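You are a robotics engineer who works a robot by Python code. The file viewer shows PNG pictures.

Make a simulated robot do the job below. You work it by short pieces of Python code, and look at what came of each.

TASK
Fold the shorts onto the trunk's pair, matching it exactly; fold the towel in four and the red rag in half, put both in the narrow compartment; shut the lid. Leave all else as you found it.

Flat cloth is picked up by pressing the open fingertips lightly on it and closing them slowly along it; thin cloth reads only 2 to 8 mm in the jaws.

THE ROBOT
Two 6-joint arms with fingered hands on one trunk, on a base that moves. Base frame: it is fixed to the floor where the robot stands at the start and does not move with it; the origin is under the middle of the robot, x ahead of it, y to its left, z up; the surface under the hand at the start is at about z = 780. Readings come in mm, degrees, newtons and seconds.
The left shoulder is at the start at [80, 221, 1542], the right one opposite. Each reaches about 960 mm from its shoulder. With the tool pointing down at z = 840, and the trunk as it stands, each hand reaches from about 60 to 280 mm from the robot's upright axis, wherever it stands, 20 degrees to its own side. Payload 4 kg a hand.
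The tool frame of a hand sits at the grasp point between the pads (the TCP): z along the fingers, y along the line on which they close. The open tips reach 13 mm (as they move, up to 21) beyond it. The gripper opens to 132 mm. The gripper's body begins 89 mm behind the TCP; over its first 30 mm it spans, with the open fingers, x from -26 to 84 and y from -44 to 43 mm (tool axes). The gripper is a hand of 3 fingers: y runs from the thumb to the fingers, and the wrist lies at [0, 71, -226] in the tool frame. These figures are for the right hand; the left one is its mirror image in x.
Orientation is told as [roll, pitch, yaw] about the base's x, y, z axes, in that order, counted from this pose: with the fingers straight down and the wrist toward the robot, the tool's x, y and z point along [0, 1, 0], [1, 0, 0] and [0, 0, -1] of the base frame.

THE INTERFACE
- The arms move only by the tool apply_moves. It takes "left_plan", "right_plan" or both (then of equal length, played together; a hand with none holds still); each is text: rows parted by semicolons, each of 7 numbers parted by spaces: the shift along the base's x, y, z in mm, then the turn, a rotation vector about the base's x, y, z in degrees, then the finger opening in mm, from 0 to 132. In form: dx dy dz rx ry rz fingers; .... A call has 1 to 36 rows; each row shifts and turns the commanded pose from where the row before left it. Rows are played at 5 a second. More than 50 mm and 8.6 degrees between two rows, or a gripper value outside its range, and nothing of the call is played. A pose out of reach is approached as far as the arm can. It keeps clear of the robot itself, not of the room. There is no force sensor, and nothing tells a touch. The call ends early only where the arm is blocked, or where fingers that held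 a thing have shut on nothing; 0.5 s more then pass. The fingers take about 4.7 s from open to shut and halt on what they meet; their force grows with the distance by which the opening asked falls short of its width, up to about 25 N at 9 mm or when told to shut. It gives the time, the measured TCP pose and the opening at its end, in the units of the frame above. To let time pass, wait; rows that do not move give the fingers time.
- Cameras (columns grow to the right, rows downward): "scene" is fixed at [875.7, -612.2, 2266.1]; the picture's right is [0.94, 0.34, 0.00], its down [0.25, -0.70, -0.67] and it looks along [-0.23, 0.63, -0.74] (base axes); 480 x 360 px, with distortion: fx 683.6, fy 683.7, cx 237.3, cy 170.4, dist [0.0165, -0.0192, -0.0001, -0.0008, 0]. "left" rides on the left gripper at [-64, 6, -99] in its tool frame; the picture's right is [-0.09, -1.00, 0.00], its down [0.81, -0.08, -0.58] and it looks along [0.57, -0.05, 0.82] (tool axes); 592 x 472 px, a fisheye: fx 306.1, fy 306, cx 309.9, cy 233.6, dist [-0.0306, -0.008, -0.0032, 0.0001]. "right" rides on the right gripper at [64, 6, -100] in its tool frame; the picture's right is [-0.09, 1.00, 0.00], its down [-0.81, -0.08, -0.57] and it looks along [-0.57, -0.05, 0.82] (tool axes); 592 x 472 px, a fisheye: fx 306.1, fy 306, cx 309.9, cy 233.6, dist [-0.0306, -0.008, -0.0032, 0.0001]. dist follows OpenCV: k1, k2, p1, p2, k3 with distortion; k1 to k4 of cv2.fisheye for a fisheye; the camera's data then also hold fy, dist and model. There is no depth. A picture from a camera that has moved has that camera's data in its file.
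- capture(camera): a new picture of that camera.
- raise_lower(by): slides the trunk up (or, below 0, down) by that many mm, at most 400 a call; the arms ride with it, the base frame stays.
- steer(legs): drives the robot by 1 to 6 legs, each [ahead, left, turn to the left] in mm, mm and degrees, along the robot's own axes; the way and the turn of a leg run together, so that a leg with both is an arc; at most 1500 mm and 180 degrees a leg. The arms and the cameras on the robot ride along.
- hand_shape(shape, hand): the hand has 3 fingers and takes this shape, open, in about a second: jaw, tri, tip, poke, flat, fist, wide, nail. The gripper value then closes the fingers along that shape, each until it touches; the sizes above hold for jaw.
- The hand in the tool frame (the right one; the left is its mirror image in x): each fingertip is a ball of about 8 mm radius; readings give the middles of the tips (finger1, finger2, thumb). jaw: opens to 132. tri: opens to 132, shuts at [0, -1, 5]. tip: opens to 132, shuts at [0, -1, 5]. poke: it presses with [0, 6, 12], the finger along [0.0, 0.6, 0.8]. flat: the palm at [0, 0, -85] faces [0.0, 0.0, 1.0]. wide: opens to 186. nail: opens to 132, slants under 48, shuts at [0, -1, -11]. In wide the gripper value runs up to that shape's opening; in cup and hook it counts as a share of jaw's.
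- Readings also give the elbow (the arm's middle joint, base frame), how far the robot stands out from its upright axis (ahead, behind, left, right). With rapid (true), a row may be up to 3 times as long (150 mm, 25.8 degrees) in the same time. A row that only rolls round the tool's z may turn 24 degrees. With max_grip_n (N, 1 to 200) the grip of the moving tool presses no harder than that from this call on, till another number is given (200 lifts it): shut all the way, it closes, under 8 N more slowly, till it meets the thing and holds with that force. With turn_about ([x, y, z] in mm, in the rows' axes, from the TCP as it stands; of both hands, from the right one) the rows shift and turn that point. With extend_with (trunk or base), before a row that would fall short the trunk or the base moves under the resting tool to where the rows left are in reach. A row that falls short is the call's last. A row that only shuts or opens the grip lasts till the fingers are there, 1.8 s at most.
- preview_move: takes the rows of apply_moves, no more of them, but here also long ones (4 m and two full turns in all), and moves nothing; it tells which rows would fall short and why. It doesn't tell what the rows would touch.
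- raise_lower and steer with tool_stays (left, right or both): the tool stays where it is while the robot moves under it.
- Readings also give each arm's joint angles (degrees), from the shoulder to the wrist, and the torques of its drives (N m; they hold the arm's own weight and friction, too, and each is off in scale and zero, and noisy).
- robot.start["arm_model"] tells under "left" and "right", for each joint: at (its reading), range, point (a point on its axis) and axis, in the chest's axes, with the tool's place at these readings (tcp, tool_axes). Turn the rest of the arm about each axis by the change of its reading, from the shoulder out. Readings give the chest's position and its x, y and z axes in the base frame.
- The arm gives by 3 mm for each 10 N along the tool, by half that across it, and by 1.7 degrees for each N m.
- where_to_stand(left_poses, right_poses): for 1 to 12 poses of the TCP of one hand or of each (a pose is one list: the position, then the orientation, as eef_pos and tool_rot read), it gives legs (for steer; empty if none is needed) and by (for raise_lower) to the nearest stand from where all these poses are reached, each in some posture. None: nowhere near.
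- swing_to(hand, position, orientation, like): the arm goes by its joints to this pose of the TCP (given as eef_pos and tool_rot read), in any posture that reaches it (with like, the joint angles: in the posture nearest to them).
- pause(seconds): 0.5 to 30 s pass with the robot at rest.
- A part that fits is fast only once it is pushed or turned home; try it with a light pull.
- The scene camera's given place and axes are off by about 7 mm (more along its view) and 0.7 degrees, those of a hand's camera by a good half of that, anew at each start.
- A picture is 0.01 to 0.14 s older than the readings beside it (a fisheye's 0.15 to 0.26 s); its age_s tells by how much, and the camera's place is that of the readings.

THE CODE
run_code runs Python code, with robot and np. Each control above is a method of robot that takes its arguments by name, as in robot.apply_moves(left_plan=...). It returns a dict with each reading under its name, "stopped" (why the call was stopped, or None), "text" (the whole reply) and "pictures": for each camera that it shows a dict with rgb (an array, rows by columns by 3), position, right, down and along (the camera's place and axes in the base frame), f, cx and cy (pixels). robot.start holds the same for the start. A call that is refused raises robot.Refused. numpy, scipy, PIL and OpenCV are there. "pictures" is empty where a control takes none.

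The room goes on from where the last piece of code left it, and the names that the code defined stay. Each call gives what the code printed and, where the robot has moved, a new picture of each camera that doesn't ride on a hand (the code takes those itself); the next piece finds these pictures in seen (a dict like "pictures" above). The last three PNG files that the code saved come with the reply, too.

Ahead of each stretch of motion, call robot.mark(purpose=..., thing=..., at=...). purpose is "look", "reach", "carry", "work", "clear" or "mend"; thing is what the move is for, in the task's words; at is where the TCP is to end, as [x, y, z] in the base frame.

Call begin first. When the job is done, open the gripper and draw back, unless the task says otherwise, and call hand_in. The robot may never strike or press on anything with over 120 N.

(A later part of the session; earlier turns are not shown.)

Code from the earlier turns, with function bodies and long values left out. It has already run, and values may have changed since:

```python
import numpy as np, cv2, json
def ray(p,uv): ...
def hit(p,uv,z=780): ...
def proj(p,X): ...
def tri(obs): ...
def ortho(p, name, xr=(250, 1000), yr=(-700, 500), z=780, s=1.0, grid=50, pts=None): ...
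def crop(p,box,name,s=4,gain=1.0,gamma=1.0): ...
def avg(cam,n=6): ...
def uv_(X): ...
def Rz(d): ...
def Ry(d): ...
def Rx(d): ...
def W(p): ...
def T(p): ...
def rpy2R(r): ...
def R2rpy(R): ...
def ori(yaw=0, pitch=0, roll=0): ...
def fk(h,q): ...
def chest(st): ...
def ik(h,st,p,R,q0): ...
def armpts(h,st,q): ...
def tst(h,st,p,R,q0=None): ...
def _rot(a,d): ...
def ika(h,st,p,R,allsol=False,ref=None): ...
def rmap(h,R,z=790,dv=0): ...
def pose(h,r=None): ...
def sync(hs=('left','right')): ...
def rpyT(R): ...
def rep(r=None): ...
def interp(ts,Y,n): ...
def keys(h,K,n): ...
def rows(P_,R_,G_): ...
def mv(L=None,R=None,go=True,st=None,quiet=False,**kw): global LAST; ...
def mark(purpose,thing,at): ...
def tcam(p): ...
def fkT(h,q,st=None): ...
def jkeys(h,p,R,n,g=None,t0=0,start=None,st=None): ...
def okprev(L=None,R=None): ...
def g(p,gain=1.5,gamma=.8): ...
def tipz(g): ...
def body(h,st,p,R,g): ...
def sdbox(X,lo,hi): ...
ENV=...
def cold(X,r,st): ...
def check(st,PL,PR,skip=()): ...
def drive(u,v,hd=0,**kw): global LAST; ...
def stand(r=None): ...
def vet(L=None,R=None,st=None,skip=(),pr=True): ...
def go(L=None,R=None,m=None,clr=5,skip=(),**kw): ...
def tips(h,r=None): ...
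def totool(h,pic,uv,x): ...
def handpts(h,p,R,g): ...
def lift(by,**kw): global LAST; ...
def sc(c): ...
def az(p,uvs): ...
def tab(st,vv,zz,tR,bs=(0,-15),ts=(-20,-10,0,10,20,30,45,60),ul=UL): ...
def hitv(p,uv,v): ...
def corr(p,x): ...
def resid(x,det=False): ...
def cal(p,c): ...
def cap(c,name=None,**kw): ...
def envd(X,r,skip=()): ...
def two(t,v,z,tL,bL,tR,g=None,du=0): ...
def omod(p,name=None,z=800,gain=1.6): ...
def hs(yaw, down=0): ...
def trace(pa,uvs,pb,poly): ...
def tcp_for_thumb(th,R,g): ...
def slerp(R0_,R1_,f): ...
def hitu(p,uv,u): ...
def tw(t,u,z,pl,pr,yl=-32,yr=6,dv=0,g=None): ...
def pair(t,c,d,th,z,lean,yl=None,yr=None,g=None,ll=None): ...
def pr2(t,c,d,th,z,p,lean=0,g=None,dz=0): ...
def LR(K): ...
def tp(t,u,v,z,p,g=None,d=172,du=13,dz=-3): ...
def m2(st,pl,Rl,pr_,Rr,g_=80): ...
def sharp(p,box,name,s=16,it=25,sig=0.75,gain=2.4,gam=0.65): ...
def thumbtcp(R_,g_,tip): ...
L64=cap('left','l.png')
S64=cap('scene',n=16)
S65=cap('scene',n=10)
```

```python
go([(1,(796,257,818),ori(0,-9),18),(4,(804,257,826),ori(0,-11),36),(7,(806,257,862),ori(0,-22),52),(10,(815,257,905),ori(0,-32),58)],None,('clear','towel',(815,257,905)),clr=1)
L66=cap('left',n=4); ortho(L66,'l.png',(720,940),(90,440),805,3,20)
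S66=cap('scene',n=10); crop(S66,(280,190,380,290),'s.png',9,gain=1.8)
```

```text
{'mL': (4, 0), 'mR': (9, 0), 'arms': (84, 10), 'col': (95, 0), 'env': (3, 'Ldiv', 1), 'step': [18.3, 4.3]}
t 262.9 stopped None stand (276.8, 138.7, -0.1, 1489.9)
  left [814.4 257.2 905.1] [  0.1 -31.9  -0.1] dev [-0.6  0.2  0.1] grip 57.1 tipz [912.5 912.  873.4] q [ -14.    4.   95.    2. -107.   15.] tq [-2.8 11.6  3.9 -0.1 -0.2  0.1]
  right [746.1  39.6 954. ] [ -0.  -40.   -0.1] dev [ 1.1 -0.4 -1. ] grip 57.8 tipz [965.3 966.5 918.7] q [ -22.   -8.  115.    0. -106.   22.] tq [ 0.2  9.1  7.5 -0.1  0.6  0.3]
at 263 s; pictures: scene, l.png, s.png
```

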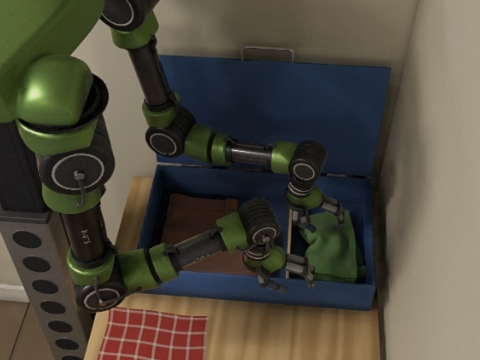

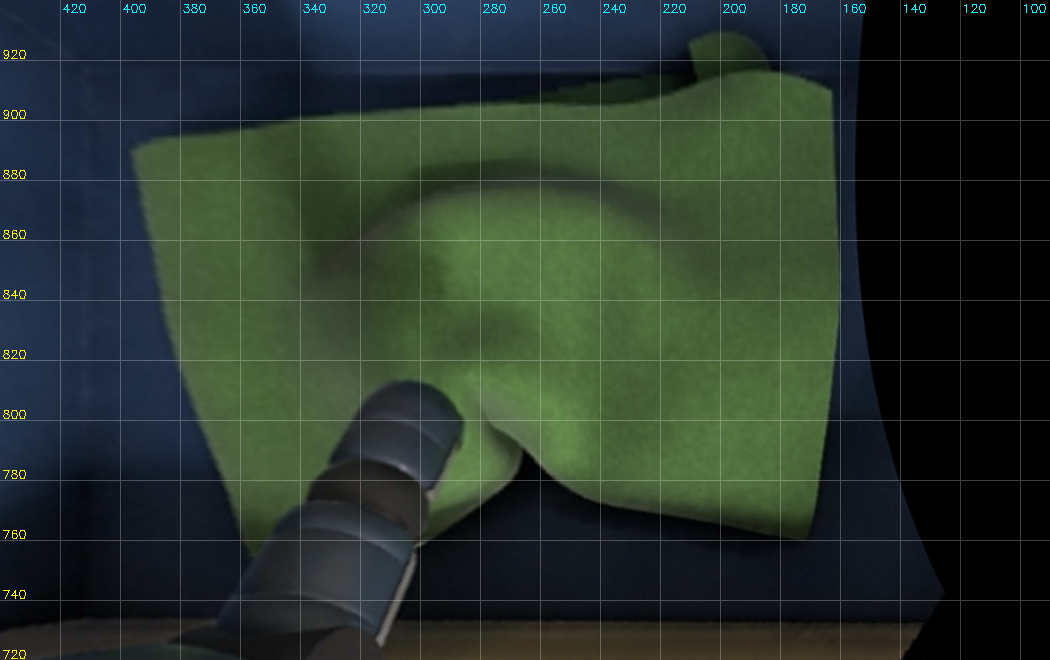

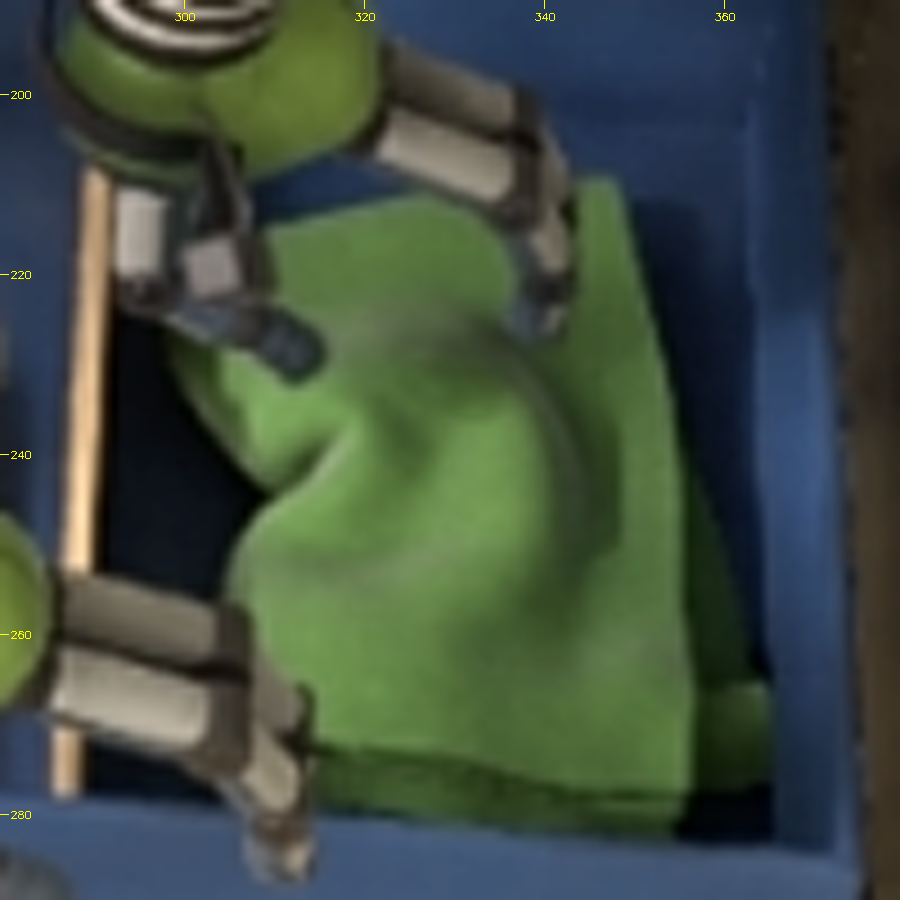

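```python
RL_=Ry(-15)@Rx(-7)@ori(10); RR_=Ry(-17)@Rx(7)@ori(-10)
tl0=thumbtcp(RL_,66,(778,341,803.5)); tr0=thumbtcp(RR_,66,(790,187,803.5))
tl1=thumbtcp(RL_,66,(785,368,803.5)); tr1=thumbtcp(RR_,66,(789,172,803.5))
print(tl0,tr0)
Lk=[(4,(818,335,898),Ry(-31)@Rx(-5)@ori(7),64),(8,tuple(tl0+[3,0,45]),Ry(-8)@RL_,66),(11,tuple(tl0+[0,0,12]),RL_,66),(13,tuple(tl0),RL_,66)]
Rk=[(4,(810,140,940),Ry(-37)@Rx(4)@ori(-5),64),(8,tuple(tr0+[2,0,55]),Ry(-8)@RR_,66),(11,tuple(tr0+[0,0,12]),RR_,66),(13,tuple(tr0),RR_,66)]
vet(Lk,Rk); print(check(stand(),(tl1,RL_,66),(tr1,RR_,66),('table',)))
```

```text
[817.15503643 348.72633825 817.18162341] [828.65370247 179.27366175 818.53978   ]
{'mL': (5, 10), 'mR': (9, 0), 'arms': (28, 9), 'col': (95, 0), 'env': (7, 'Ldiv', 12), 'step': [40.3, 4.0]}
{'mL': 8, 'mR': 21, 'arms': 70, 'col': 149, 'env': ('Llid', -17)}
at 263 s; pictures: none, as the robot has not moved
```

```python
RL_=Ry(-15)@Rx(-2)@ori(8); RL2=Ry(-15)@Rx(3)@ori(2); RR_=Ry(-17)@Rx(8)@ori(-10)
tl0=thumbtcp(RL_,66,(778,341,803.5)); tr0=thumbtcp(RR_,66,(790,187,803.5))
tl1=thumbtcp(RL2,66,(785,368,803.5)); tr1=thumbtcp(RR_,66,(789,172,803.5))
Lk=[(4,(818,335,898),Ry(-31)@Rx(-2)@ori(6),64),(8,tuple(tl0+[3,0,45]),Ry(-8)@RL_,66),(11,tuple(tl0+[0,0,12]),RL_,66),(13,tuple(tl0),RL_,66)]
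Rk=[(4,(810,135,940),Ry(-37)@Rx(4)@ori(-5),64),(8,tuple(tr0+[2,0,55]),Ry(-8)@RR_,66),(11,tuple(tr0+[0,0,12]),RR_,66),(13,tuple(tr0),RR_,66)]
print(check(stand(),(tl1,RL2,66),(tr1,RR_,66),('table','div')),check(stand(),(tl0,RL_,66),(tr0,RR_,66),('table','div')))
go(Lk,Rk,('mend','towel',(823,264,818)))
print(tips('left').round(1),tips('right').round(1))
L67=cap('left','l.png'); R67=cap('right','r.png')
```

```text
{'mL': 8, 'mR': 21, 'arms': 46, 'col': 149, 'env': ('Rtfront', 24)} {'mL': 8, 'mR': 23, 'arms': 19, 'col': 148, 'env': ('Llid', 33)}
{'mL': (5, 10), 'mR': (9, 0), 'arms': (19, 9), 'col': (95, 0), 'env': (7, 'Ldiv', 12), 'step': [38.8, 4.1]}
t 266.0 stopped None stand (276.8, 138.6, -0.1, 1490.1)
  left [815.7 347.4 820.3] [ -4.  -14.4   8.2] dev [-1.5  0.4  2.4] grip 64.0 tipz [818.2 816.6 798.4] q [   1.   15.   68.    7. -108.    6.] tq [-2.  12.9  1.9 -0.2 -0.2  0.1]
  right [829.4 180.1 822.6] [ 11.  -14.7 -10.3] dev [0.7 0.9 4.2] grip 63.0 tipz [822.3 817.8 801.8] q [-25.  26.  50.  22. -93.  28.] tq [ 1.  14.   2.4 -0.6  0.8  0.3]
[[857.8 340.6 826.2]
 [855.  364.3 824.6]
 [778.1 341.8 806.4]] [[871.6 185.5 830.3]
 [867.3 162.7 825.8]
 [792.1 187.7 809.8]]
at 266 s; pictures: scene, l.png, r.png
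```

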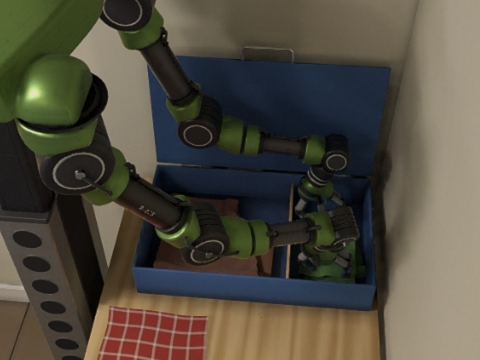

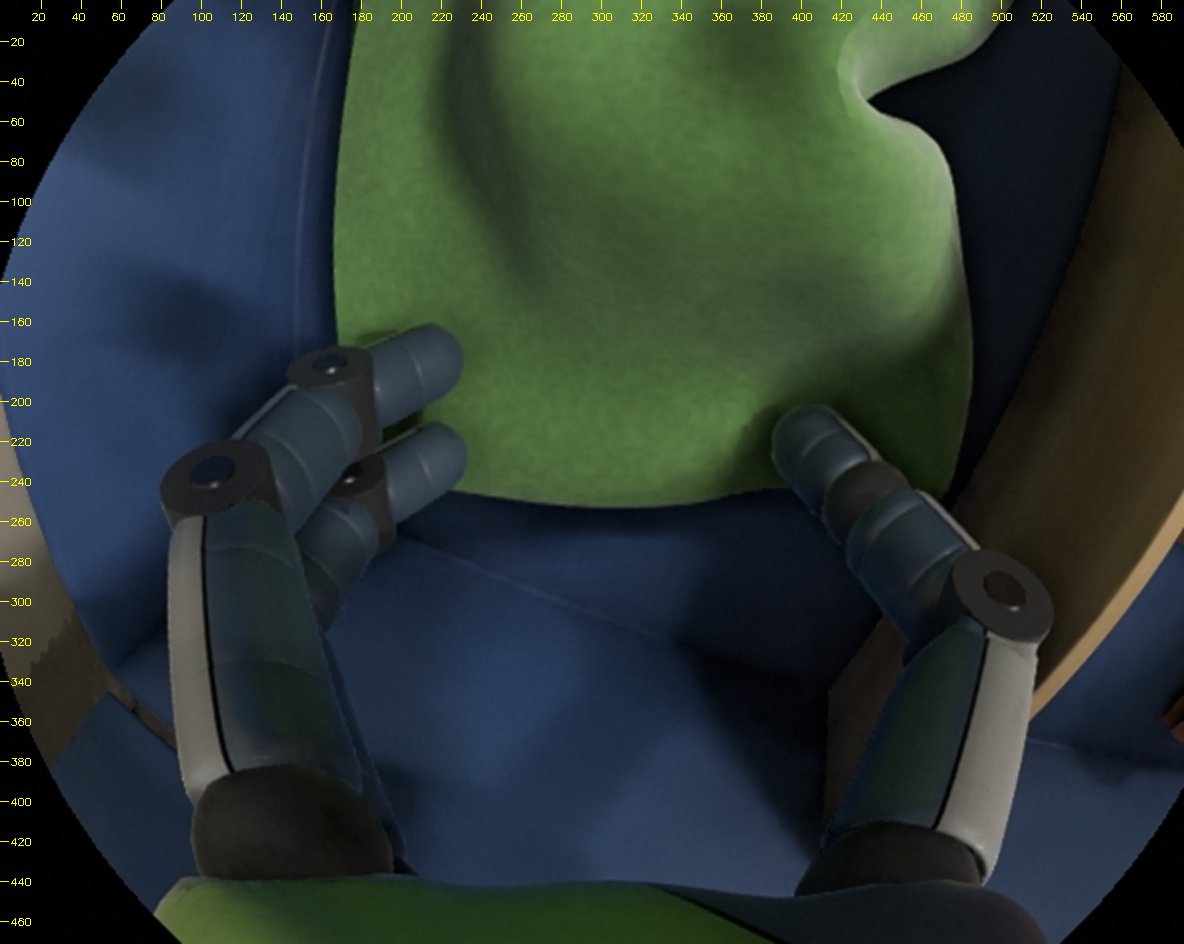

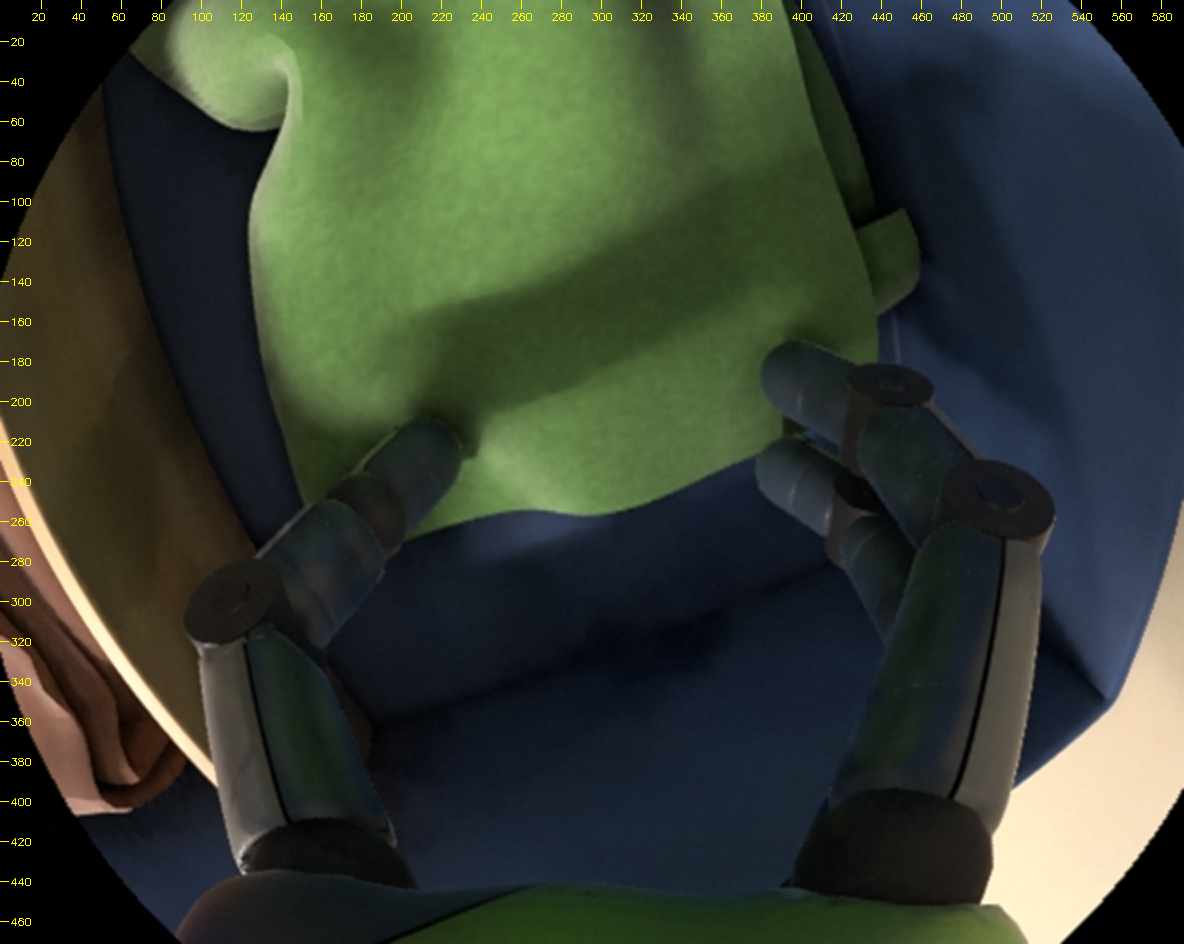

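```python
go([(7,tuple(tl1),RL2,66)],[(7,tuple(tr1+[0,0,1.5]),RR_,66)],None)
print(tips('left').round(1),tips('right').round(1))
L68=cap('left','l.png'); R68=cap('right','r.png')
```

```text
{'mL': (8, 0), 'mR': (21, 5), 'arms': (19, 0), 'col': (148, 0), 'env': (7, 'Ldiv', 0), 'step': [5.0, 1.7]}
t 268.2 stopped None stand (276.8, 138.7, -0.1, 1489.9)
  left [823.1 368.9 821.2] [  2.4 -14.6   2.3] dev [-1.4 -0.3  2.9] grip 66.7 tipz [817.9 818.9 797.5] q [   0.   16.   66.   -1. -108.    3.] tq [-0.7 11.7  2.7 -1.3  0.1  0.3]
  right [829.2 166.9 823.4] [ 11.3 -14.7 -10.8] dev [1.5 2.6 3.5] grip 67.0 tipz [823.1 818.5 800.2] q [-23.  25.  53.  22. -95.  27.] tq [ 2.1 12.7  2.9 -1.6  0.2  0.7]
[[864.6 358.4 825.9]
 [863.6 382.3 826.9]
 [782.8 367.2 805.5]] [[871.5 171.9 831.1]
 [867.  149.2 826.5]
 [788.8 175.4 808.2]]
at 268 s; pictures: scene, l.png, r.png
```

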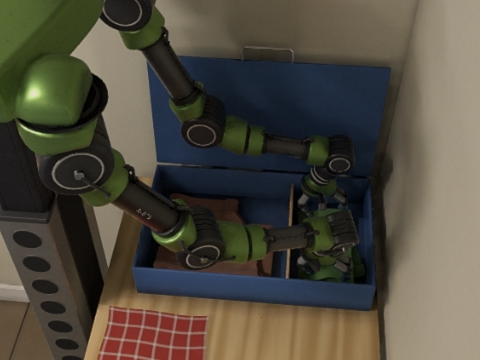

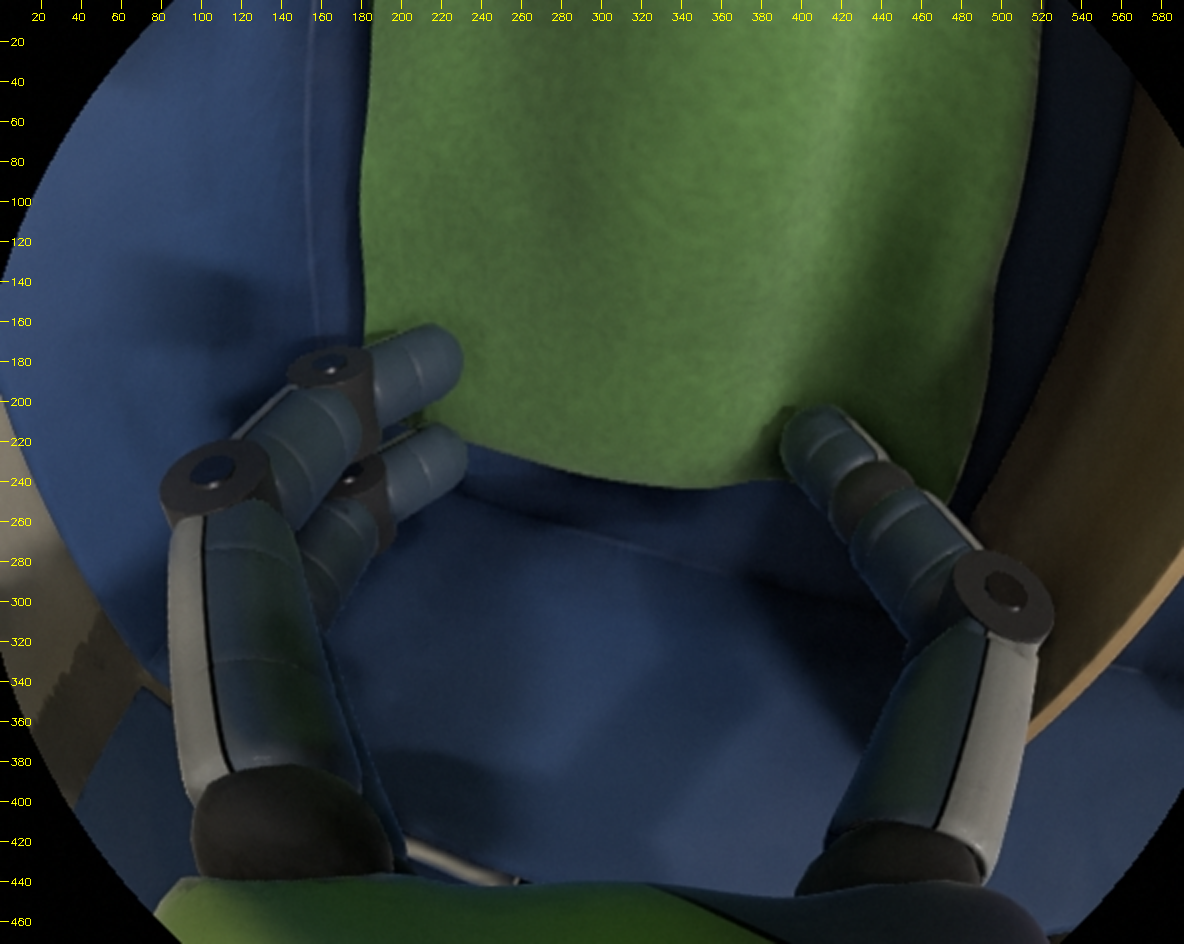

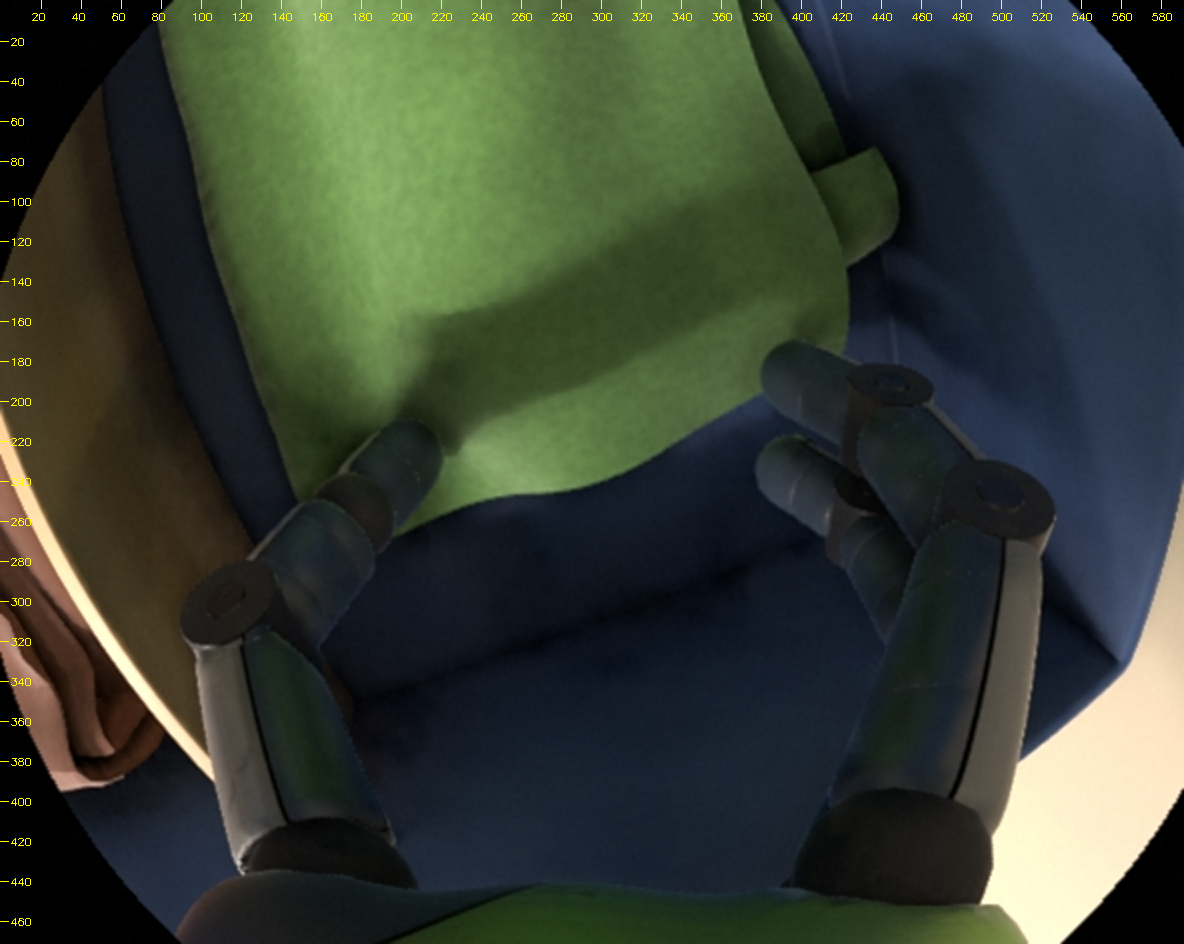

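```python
mark('clear','towel',(826,268,870))
lift(50); sync()
L69=cap('left',n=4); R69=cap('right',n=4); S69=cap('scene',n=10); crop(S69,(280,190,380,290),'s.png',9,gain=1.8)
ortho(L69,'l.png',(720,940),(90,440),805,3,20); ortho(R69,'r.png',(720,940),(90,440),805,3,20)
```

```text
t 269.7 stopped None stand (276.8, 138.7, -0.1, 1539.2)
  left [824.7 370.3 867.8] [  2.7 -15.1   2.1] dev [0.2 1.  0.2] grip 65.3 tipz [864.8 865.9 844.2] q [   0.   16.   66.   -1. -107.    3.] tq [-2.4 15.2  4.5 -0.1 -0.5  0.2]
  right [829.1 164.6 868.6] [ 10.7 -15.3 -10.3] dev [ 1.4  0.4 -0.6] grip 66.3 tipz [868.6 864.2 844. ] q [-24.  24.  54.  21. -94.  27.] tq [ 0.8 18.5  6.8  0.2  0.2  0.3]
at 270 s; pictures: scene, s.png, l.png, r.png
```

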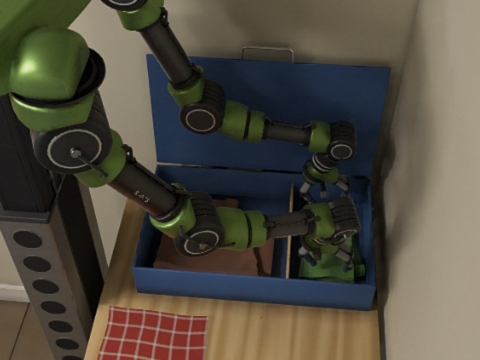

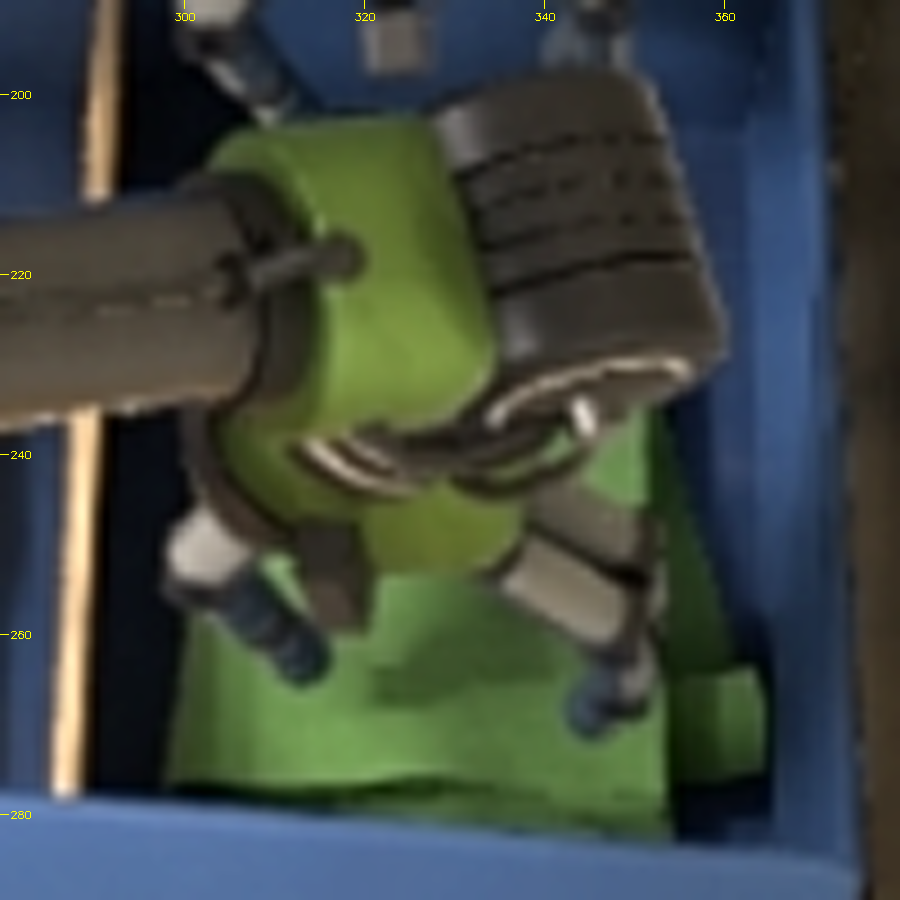

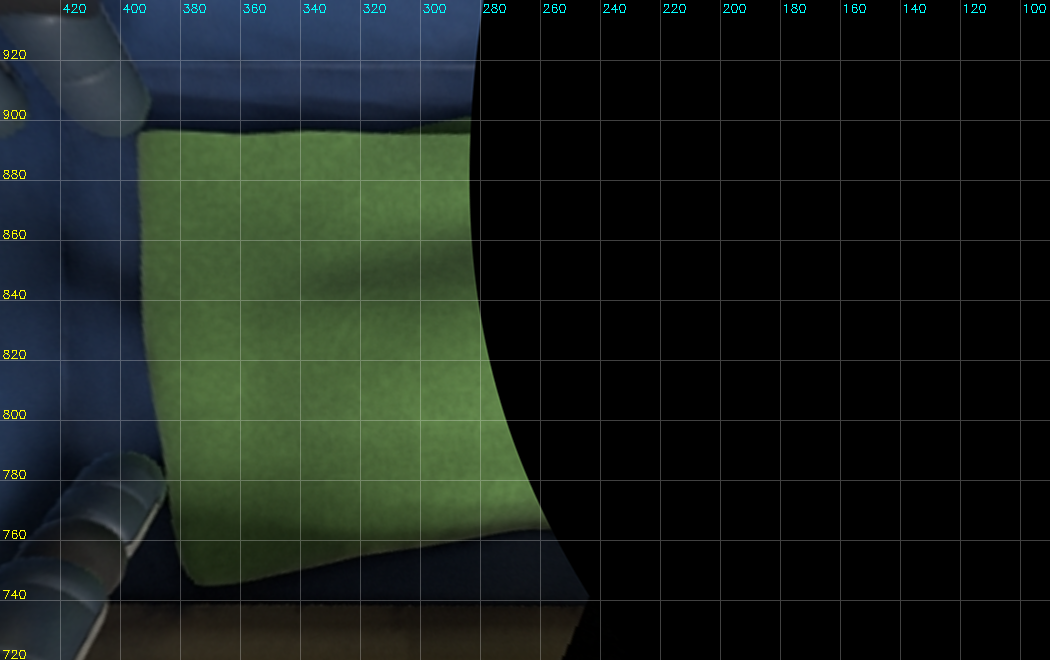

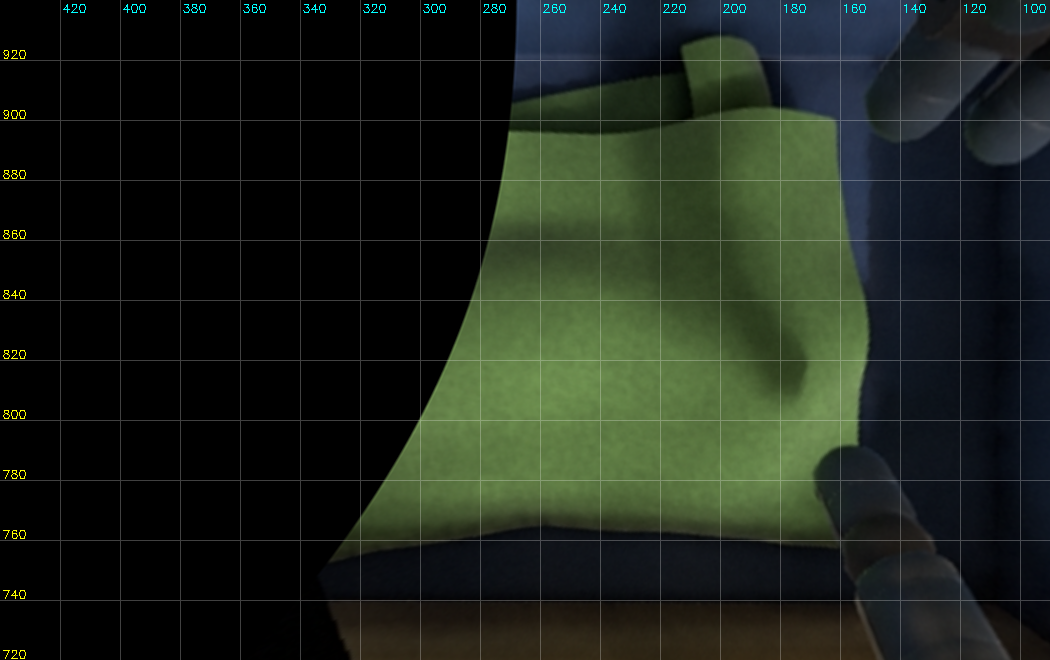

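```python
crop(R69,(300,20,440,160),'r.png',7,gain=1.9,gamma=0.75)
print(proj(R69,np.array([[925,213,805],[925,190,808],[900,162,810]])))
st=stand(); res=[]
Lpark=(np.array([700,330,945.]),ori(0,-38),58)
for yaw in (60,75,90,105,120):
 for lean in (15,25,35):
  for tilt in (0,10,20):
   for g_ in (50,80):
    R_=Ry(-lean)@Rx(tilt)@ori(yaw); cs=[]
    for v in (232,152):
        P_=thumbtcp(R_,g_,(913,v,803)); cs.append(check(st,Lpark,(P_,R_,g_),('table',)))
    fz=min((P_+R_@np.array([s*12,g_/2+8,5]))[2] for s in (1,-1))-8
    res.append((min(c['env'][1] for c in cs),min(c['mR'] for c in cs),round(fz),yaw,lean,tilt,g_,[c['env'][0] for c in cs],min(c['arms'] for c in cs)))
for r_ in sorted([r for r in res if r[1]>2 and r[2]>=815],key=lambda r:-r[0])[:14]: print(r_)
print('all',sorted(res,key=lambda r:-r[0])[:6])
```

```text
[[399.02462674  75.31494767]
 [408.8719088  108.65922786]
 [386.19722366 158.76769998]]
all [(6, -40, 819, 90, 25, 20, 80, ['Rtfar', 'Rtfar'], 41), (6, -33, 815, 90, 35, 20, 80, ['Rtfar', 'Rtfar'], 6), (6, -98, 787, 105, 15, 0, 50, ['Rtfar', 'Rtfar'], 41), (6, -104, 785, 105, 15, 0, 80, ['Rtfar', 'Rtfar'], 37), (6, -66, 797, 105, 15, 10, 50, ['Rtfar', 'Rtfar'], 46), (6, -70, 800, 105, 15, 10, 80, ['Rtfar', 'Rtfar'], 40)]
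at 270 s; pictures: r.png
```

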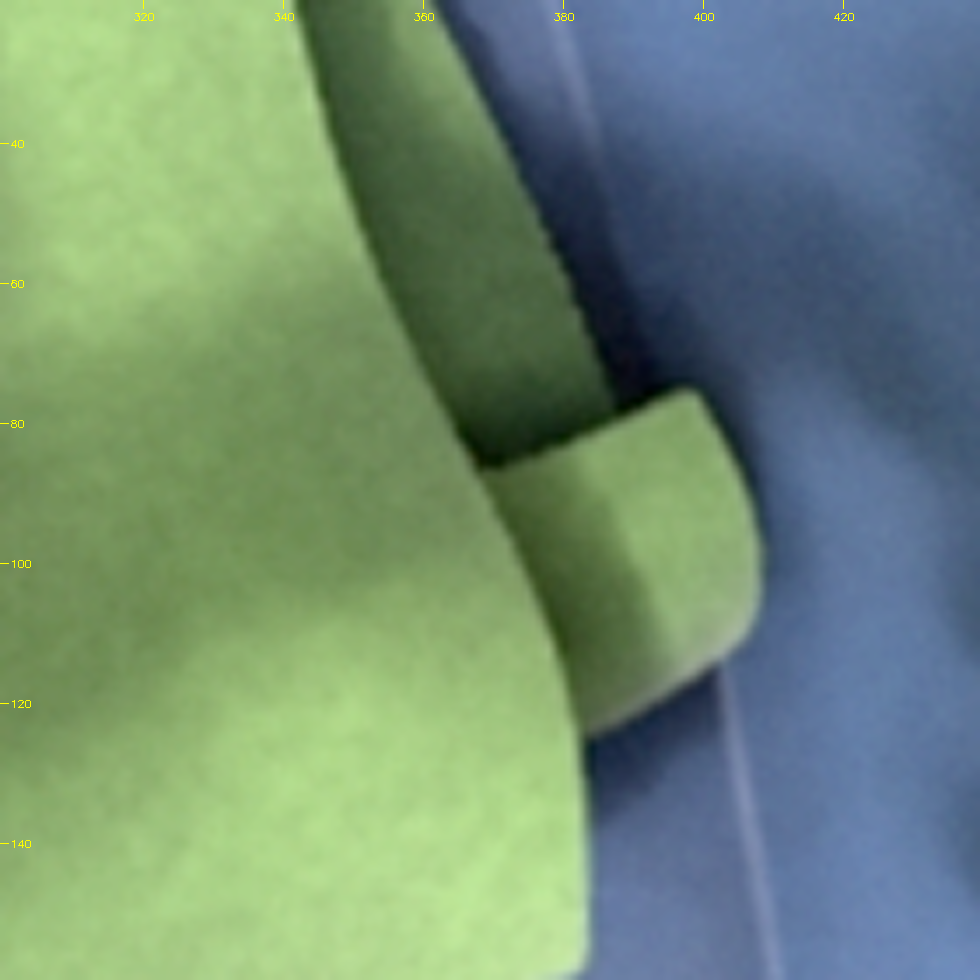

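```python
ENV['towel']=((750,158,780),(897,395,815))
st=stand(); res=[]
Lpark=(np.array([700,375,945.]),ori(0,-38),58); Rpark=(np.array([745,10,955.]),ori(0,-40),58)
import time; t0=time.time()
def tipoff(which,g_): return {'t':np.array([0,-(g_/2+9),4.]),'a':np.array([12,g_/2+8,5.]),'b':np.array([-12,g_/2+8,5.])}[which]
hp=handpts('left',np.zeros(3),np.eye(3),40); print(type(hp),len(hp)); print(hp if len(str(hp))<1500 else str(hp)[:1500])
```

```text
<class 'tuple'> 2
(array([[  12.        ,   27.5       ,    5.        ],
       [ -12.        ,   27.5       ,    5.        ],
       [   0.        ,  -28.5       ,    4.        ],
       [  12.        ,   48.11111111,  -43.33333333],
       [ -12.        ,   48.11111111,  -43.33333333],
       [   0.        ,  -51.11111111,  -43.33333333],
       [  12.        ,   38.88888889,  -15.        ],
       [ -12.        ,   38.88888889,  -15.        ],
       [   0.        ,  -41.88888889,  -15.        ],
       [  12.        ,   38.05555556,  -64.16666667],
       [ -12.        ,   38.05555556,  -64.16666667],
       [   0.        ,  -41.05555556,  -64.16666667],
       [   0.        ,   20.        , -100.        ],
       [   0.        ,  -20.        , -100.        ],
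       [ -64.        ,    6.        , -104.        ],
       [   0.        ,   20.        , -145.        ],
       [   0.        ,   45.        , -190.        ],
       [   0.        ,   71.        , -226.        ]]), array([ 8.,  8.,  8., 11., 11., 11.,  9.,  9.,  9., 11., 11., 11., 28.,
       28., 22., 38., 40., 56.]))
at 270 s; pictures: none, as the robot has not moved
```

```python
def boxd(P_,lo,hi):
    d=np.maximum(np.maximum(np.array(lo)-P_,P_-np.array(hi)),0); return np.linalg.norm(d,axis=1)
B=[ENV[k] for k in ('tfront','tfar','div','wallb','towel')]+[((733,101,700),(927,429,790))]
cand=[]
for h in ('left','right'):
 for yaw in range(-135,136,15):
  for lean in (15,25,35,45,55):
   for tilt in (-30,-20,-10,0,10,20,30):
    for g_ in (4,30,60,90):
     R_=Ry(-lean)@Rx(tilt)@ori(yaw)
     w=min('tab',key=lambda k:(R_@tipoff(k,g_))[2]); m=99
     for v in (232,155):
        P_=np.array([913,v,803.])-R_@tipoff(w,g_); pts,rad=handpts(h,P_,R_,g_)
        m=min(m,min((boxd(pts,*b)-rad).min() for b in B))
     if m>=3: cand.append((h,yaw,lean,tilt,g_,w,round(m,1)))
print(len(cand)); out=[]
for c in cand:
    h,yaw,lean,tilt,g_,w,m=c; R_=Ry(-lean)@Rx(tilt)@ori(yaw); ms=[]
    for v in (232,155):
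        P_=np.array([913,v,803.])-R_@tipoff(w,g_)
        k=check(st,(P_,R_,g_),Rpark,('table',)) if h=='left' else check(st,Lpark,(P_,R_,g_),('table',))
        ms.append(k['mL' if h=='left' else 'mR'])
    out.append((min(ms),)+c)
for o in sorted(out,key=lambda o:-o[0])[:25]: print(o)
del ENV['towel']
```

```text
4
(44, 'left', 105, 15, 30, 90, 't', np.float64(5.1))
(-21, 'right', 105, 15, 30, 90, 't', np.float64(5.1))
(-35, 'right', 90, 15, 30, 90, 't', np.float64(3.6))
(-57, 'right', 90, 15, 20, 90, 't', np.float64(3.3))
at 270 s; pictures: none, as the robot has not moved
```

```python
Rs=Ry(-17)@Rx(28)@ori(103); gs=86
def thp(u,v,z): return tuple(np.array([u,v,z],float)-Rs@tipoff('t',gs))
print(np.round(thp(913,236,803)))
Lk=[(3,(822,362,898),Ry(-26)@Rx(4)@ori(14),68),(9,(835,325,912),Ry(-27)@Rx(14)@ori(56),76),(15,thp(905,245,868),Ry(-3)@Rs@Rz(0),gs),(19,thp(912,238,812),Rs,gs)]
Rk=[(3,(822,150,918),Ry(-30)@Rx(6)@ori(-6),62),(8,(735,50,950),ori(0,-39),56),(11,(697,38,945),ori(0,-38),56),(19,(697,38,945),ori(0,-38),56)]
vet(Lk,Rk); print(okprev(Lk,Rk))
for v in (236,152): print(check(stand(),(np.array(thp(912,v,802)),Rs,gs),(np.array([697,38,945.]),ori(0,-38),56),('table',)))
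```

```text
[894. 279. 826.]
{'mL': (8, 0), 'mR': (16, 7), 'arms': (46, 0), 'col': (83, 11), 'env': (7, 'Ltfar', 19), 'step': [34.6, 10.3]}
True
{'mL': 61, 'mR': 17, 'arms': 128, 'col': 83, 'env': ('Ltfar', 7)}
{'mL': 48, 'mR': 17, 'arms': 77, 'col': 83, 'env': ('Ltfront', 5)}
at 270 s; pictures: scene
```

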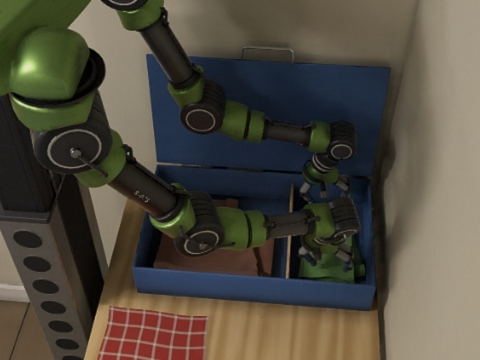

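```python
Lk=[(3,(822,362,898),Ry(-25)@Rx(4)@ori(12),68),(10,(835,325,912),Ry(-27)@Rx(14)@ori(55),76),(18,thp(905,245,862),Ry(-2)@Rs,gs),(21,thp(911,238,812),Rs,gs)]
Rk=[(3,(822,150,918),Ry(-30)@Rx(6)@ori(-6),62),(8,(735,50,950),ori(0,-39),56),(11,(697,38,945),ori(0,-38),56),(21,(697,38,945),ori(0,-38),56)]
v_=vet(Lk,Rk,skip=('tfar',))
go(Lk,Rk,('mend','towel',thp(911,238,812)))
L70=cap('left','l.png',n=4); print(tips('left').round(1),proj(L70,tips('left')).round(0))
S70=cap('scene',n=10); crop(S70,(280,190,380,290),'s.png',9,gain=1.8)
```

```text
{'mL': (8, 0), 'mR': (16, 7), 'arms': (46, 0), 'col': (83, 11), 'env': (12, 'Lwallb', 21), 'step': [34.6, 7.9]}
{'mL': (8, 0), 'mR': (16, 7), 'arms': (46, 0), 'col': (83, 11), 'env': (8, 'Ltfar', 21), 'step': [34.6, 7.9]}
t 274.3 stopped None stand (276.8, 138.7, -0.1, 1539.2)
  left [891.4 279.7 835.6] [-24.8 -22.1 112.1] dev [-0.5 -1.1  0.9] grip 84.5 tipz [847.9 838.2 805.6] q [-15.  18.  54.   6. -45. 112.] tq [-1.6 15.6  4.5  0.   0.3  0. ]
  right [696.8  37.3 945.6] [  0.3 -38.   -0. ] dev [-0.2 -0.7  0.6] grip 56.4 tipz [956.2 955.2 911.5] q [-25. -15. 112.   1. -98.  25.] tq [ 0.2  6.5  7.6 -0.1  0.6  0.3]
[[885.2 328.  855.9]
 [863.8 324.6 846.2]
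 [910.4 238.3 813.6]] [[188. 178.]
 [193. 225.]
 [428. 222.]]
at 274 s; pictures: scene, l.png, s.png
```

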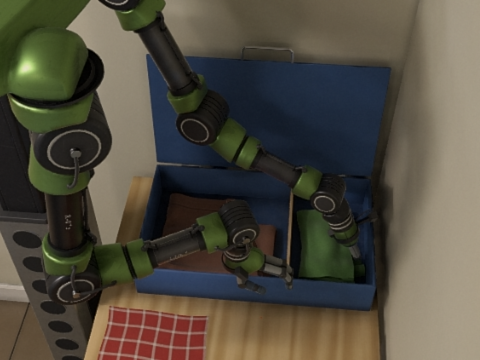

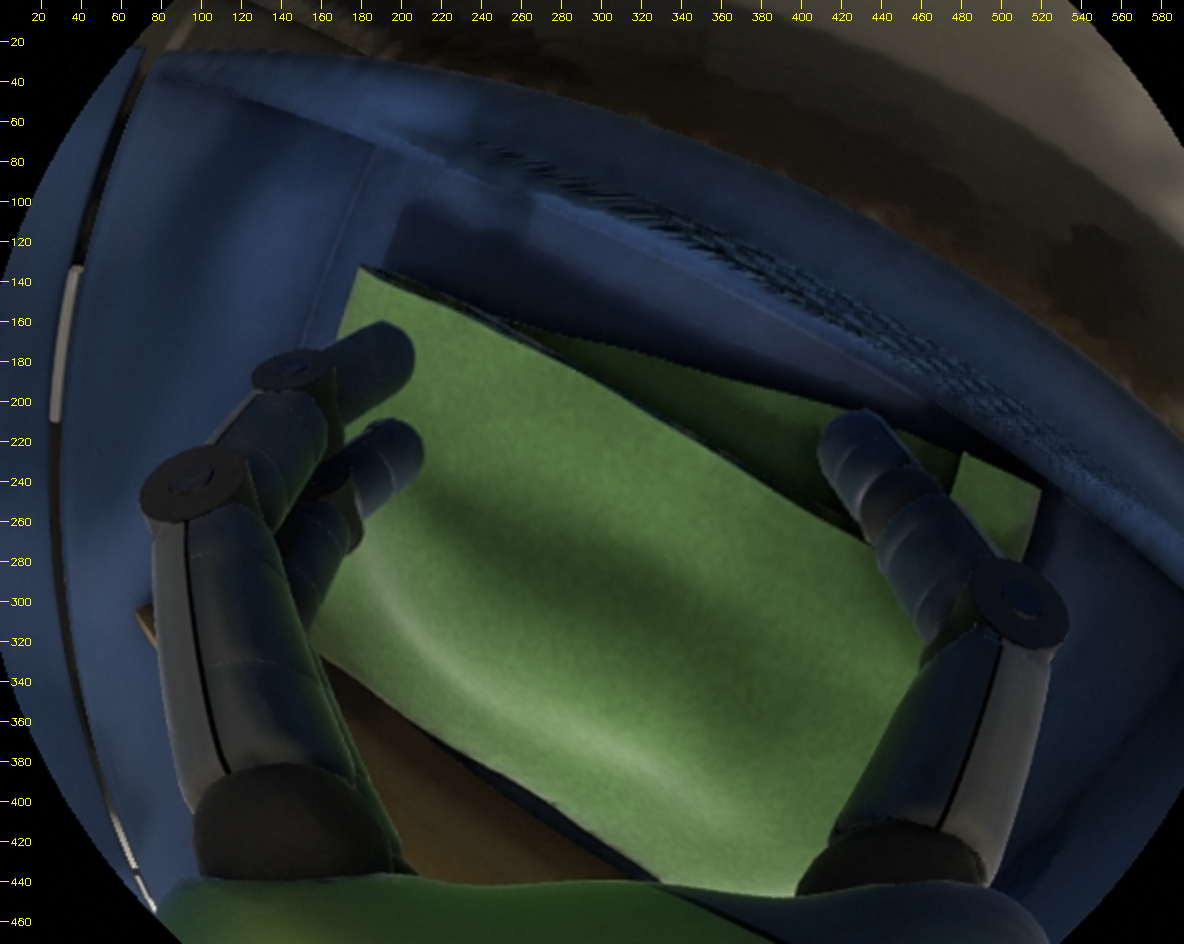

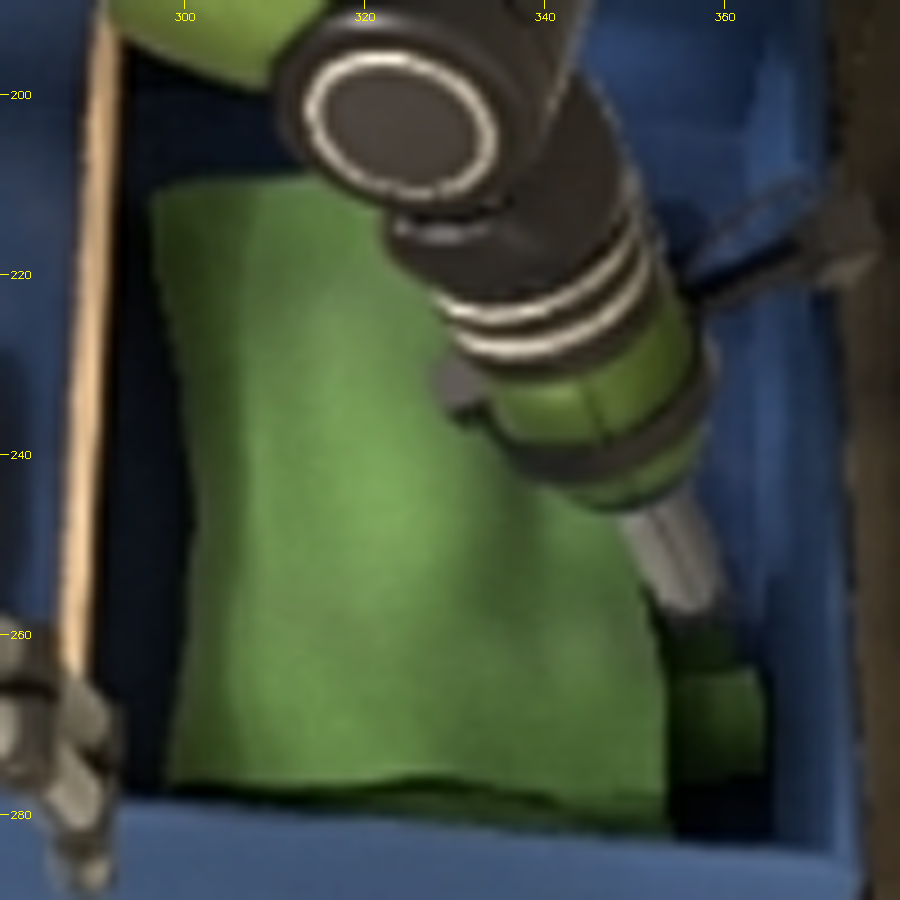

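```python
print(tri([(L70,(481.5,225.5)),(R69,(398,75)),(S70,(363,264))]))
print(tri([(L70,(520,245)),(R69,(407,108))]))
# base layer's far edge
for uv in [(330,180),(400,201),(470,222)]:
    out=[]
    for z in np.arange(782,812,0.5):
        P_=hit(L70,[uv],z)[0]; q=np.ravel(proj(R69,P_))
        out.append((round(abs(q[0]-np.interp(q[1],[-20,20,50,78],[343,362,376,387.5])),1),P_.round(0).tolist(),q.round(0).tolist()))
    print(min(out))
print(L70['position'])
```

```text
(array([922.2, 213.6, 807. ]), [1.0, 0.8, 0.4])
(array([924.4, 191. , 806.3]), [0.6, 0.6])
(np.float64(0.1), [905.0, 287.0, 810.0], [343.0, -24.0])
(np.float64(0.0), [911.0, 254.0, 802.0], [363.0, 21.0])
(np.float64(0.1), [920.0, 218.0, 796.0], [384.0, 71.0])
[920.21297768 248.53737079 948.47684471]
at 274 s; pictures: none, as the robot has not moved
```

```python
Lk=[(2,thp(912,228,805),Rs,gs),(6,thp(912.5,192,803.5),Rs,gs),(11,thp(912.5,153,800.5),Rs,gs)]
go(Lk,None,('mend','towel',thp(912,153,801)),clr=3)
L71=cap('left','l.png',n=4); print(tips('left').round(1))
S71=cap('scene',n=10); crop(S71,(280,190,380,290),'s.png',9,gain=1.8)
```

```text
{'mL': (48, 11), 'mR': (17, 0), 'arms': (78, 11), 'col': (83, 0), 'env': (5, 'Ltfront', 11), 'step': [10.4, 0.0]}
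t 277.1 stopped None stand (276.8, 138.7, -0.1, 1539.2)
  left [892.5 195.2 823.5] [-24.8 -22.  112.1] dev [-0.8 -0.6  0.3] grip 84.5 tipz [835.7 826.  793.6] q [-25.  27.  38.  -1. -37. 124.] tq [-2.4 19.2  3.3 -0.2  0.1  0.1]
  right [696.7  37.2 945.7] [  0.3 -38.   -0. ] dev [-0.3 -0.8  0.7] grip 56.4 tipz [956.3 955.3 911.6] q [-25. -15. 112.   1. -98.  25.] tq [ 0.4  7.   7.4 -0.1  0.5  0.3]
[[886.3 243.5 843.7]
 [864.9 240.1 834. ]
 [911.6 153.8 801.6]]
at 277 s; pictures: scene, l.png, s.png
```

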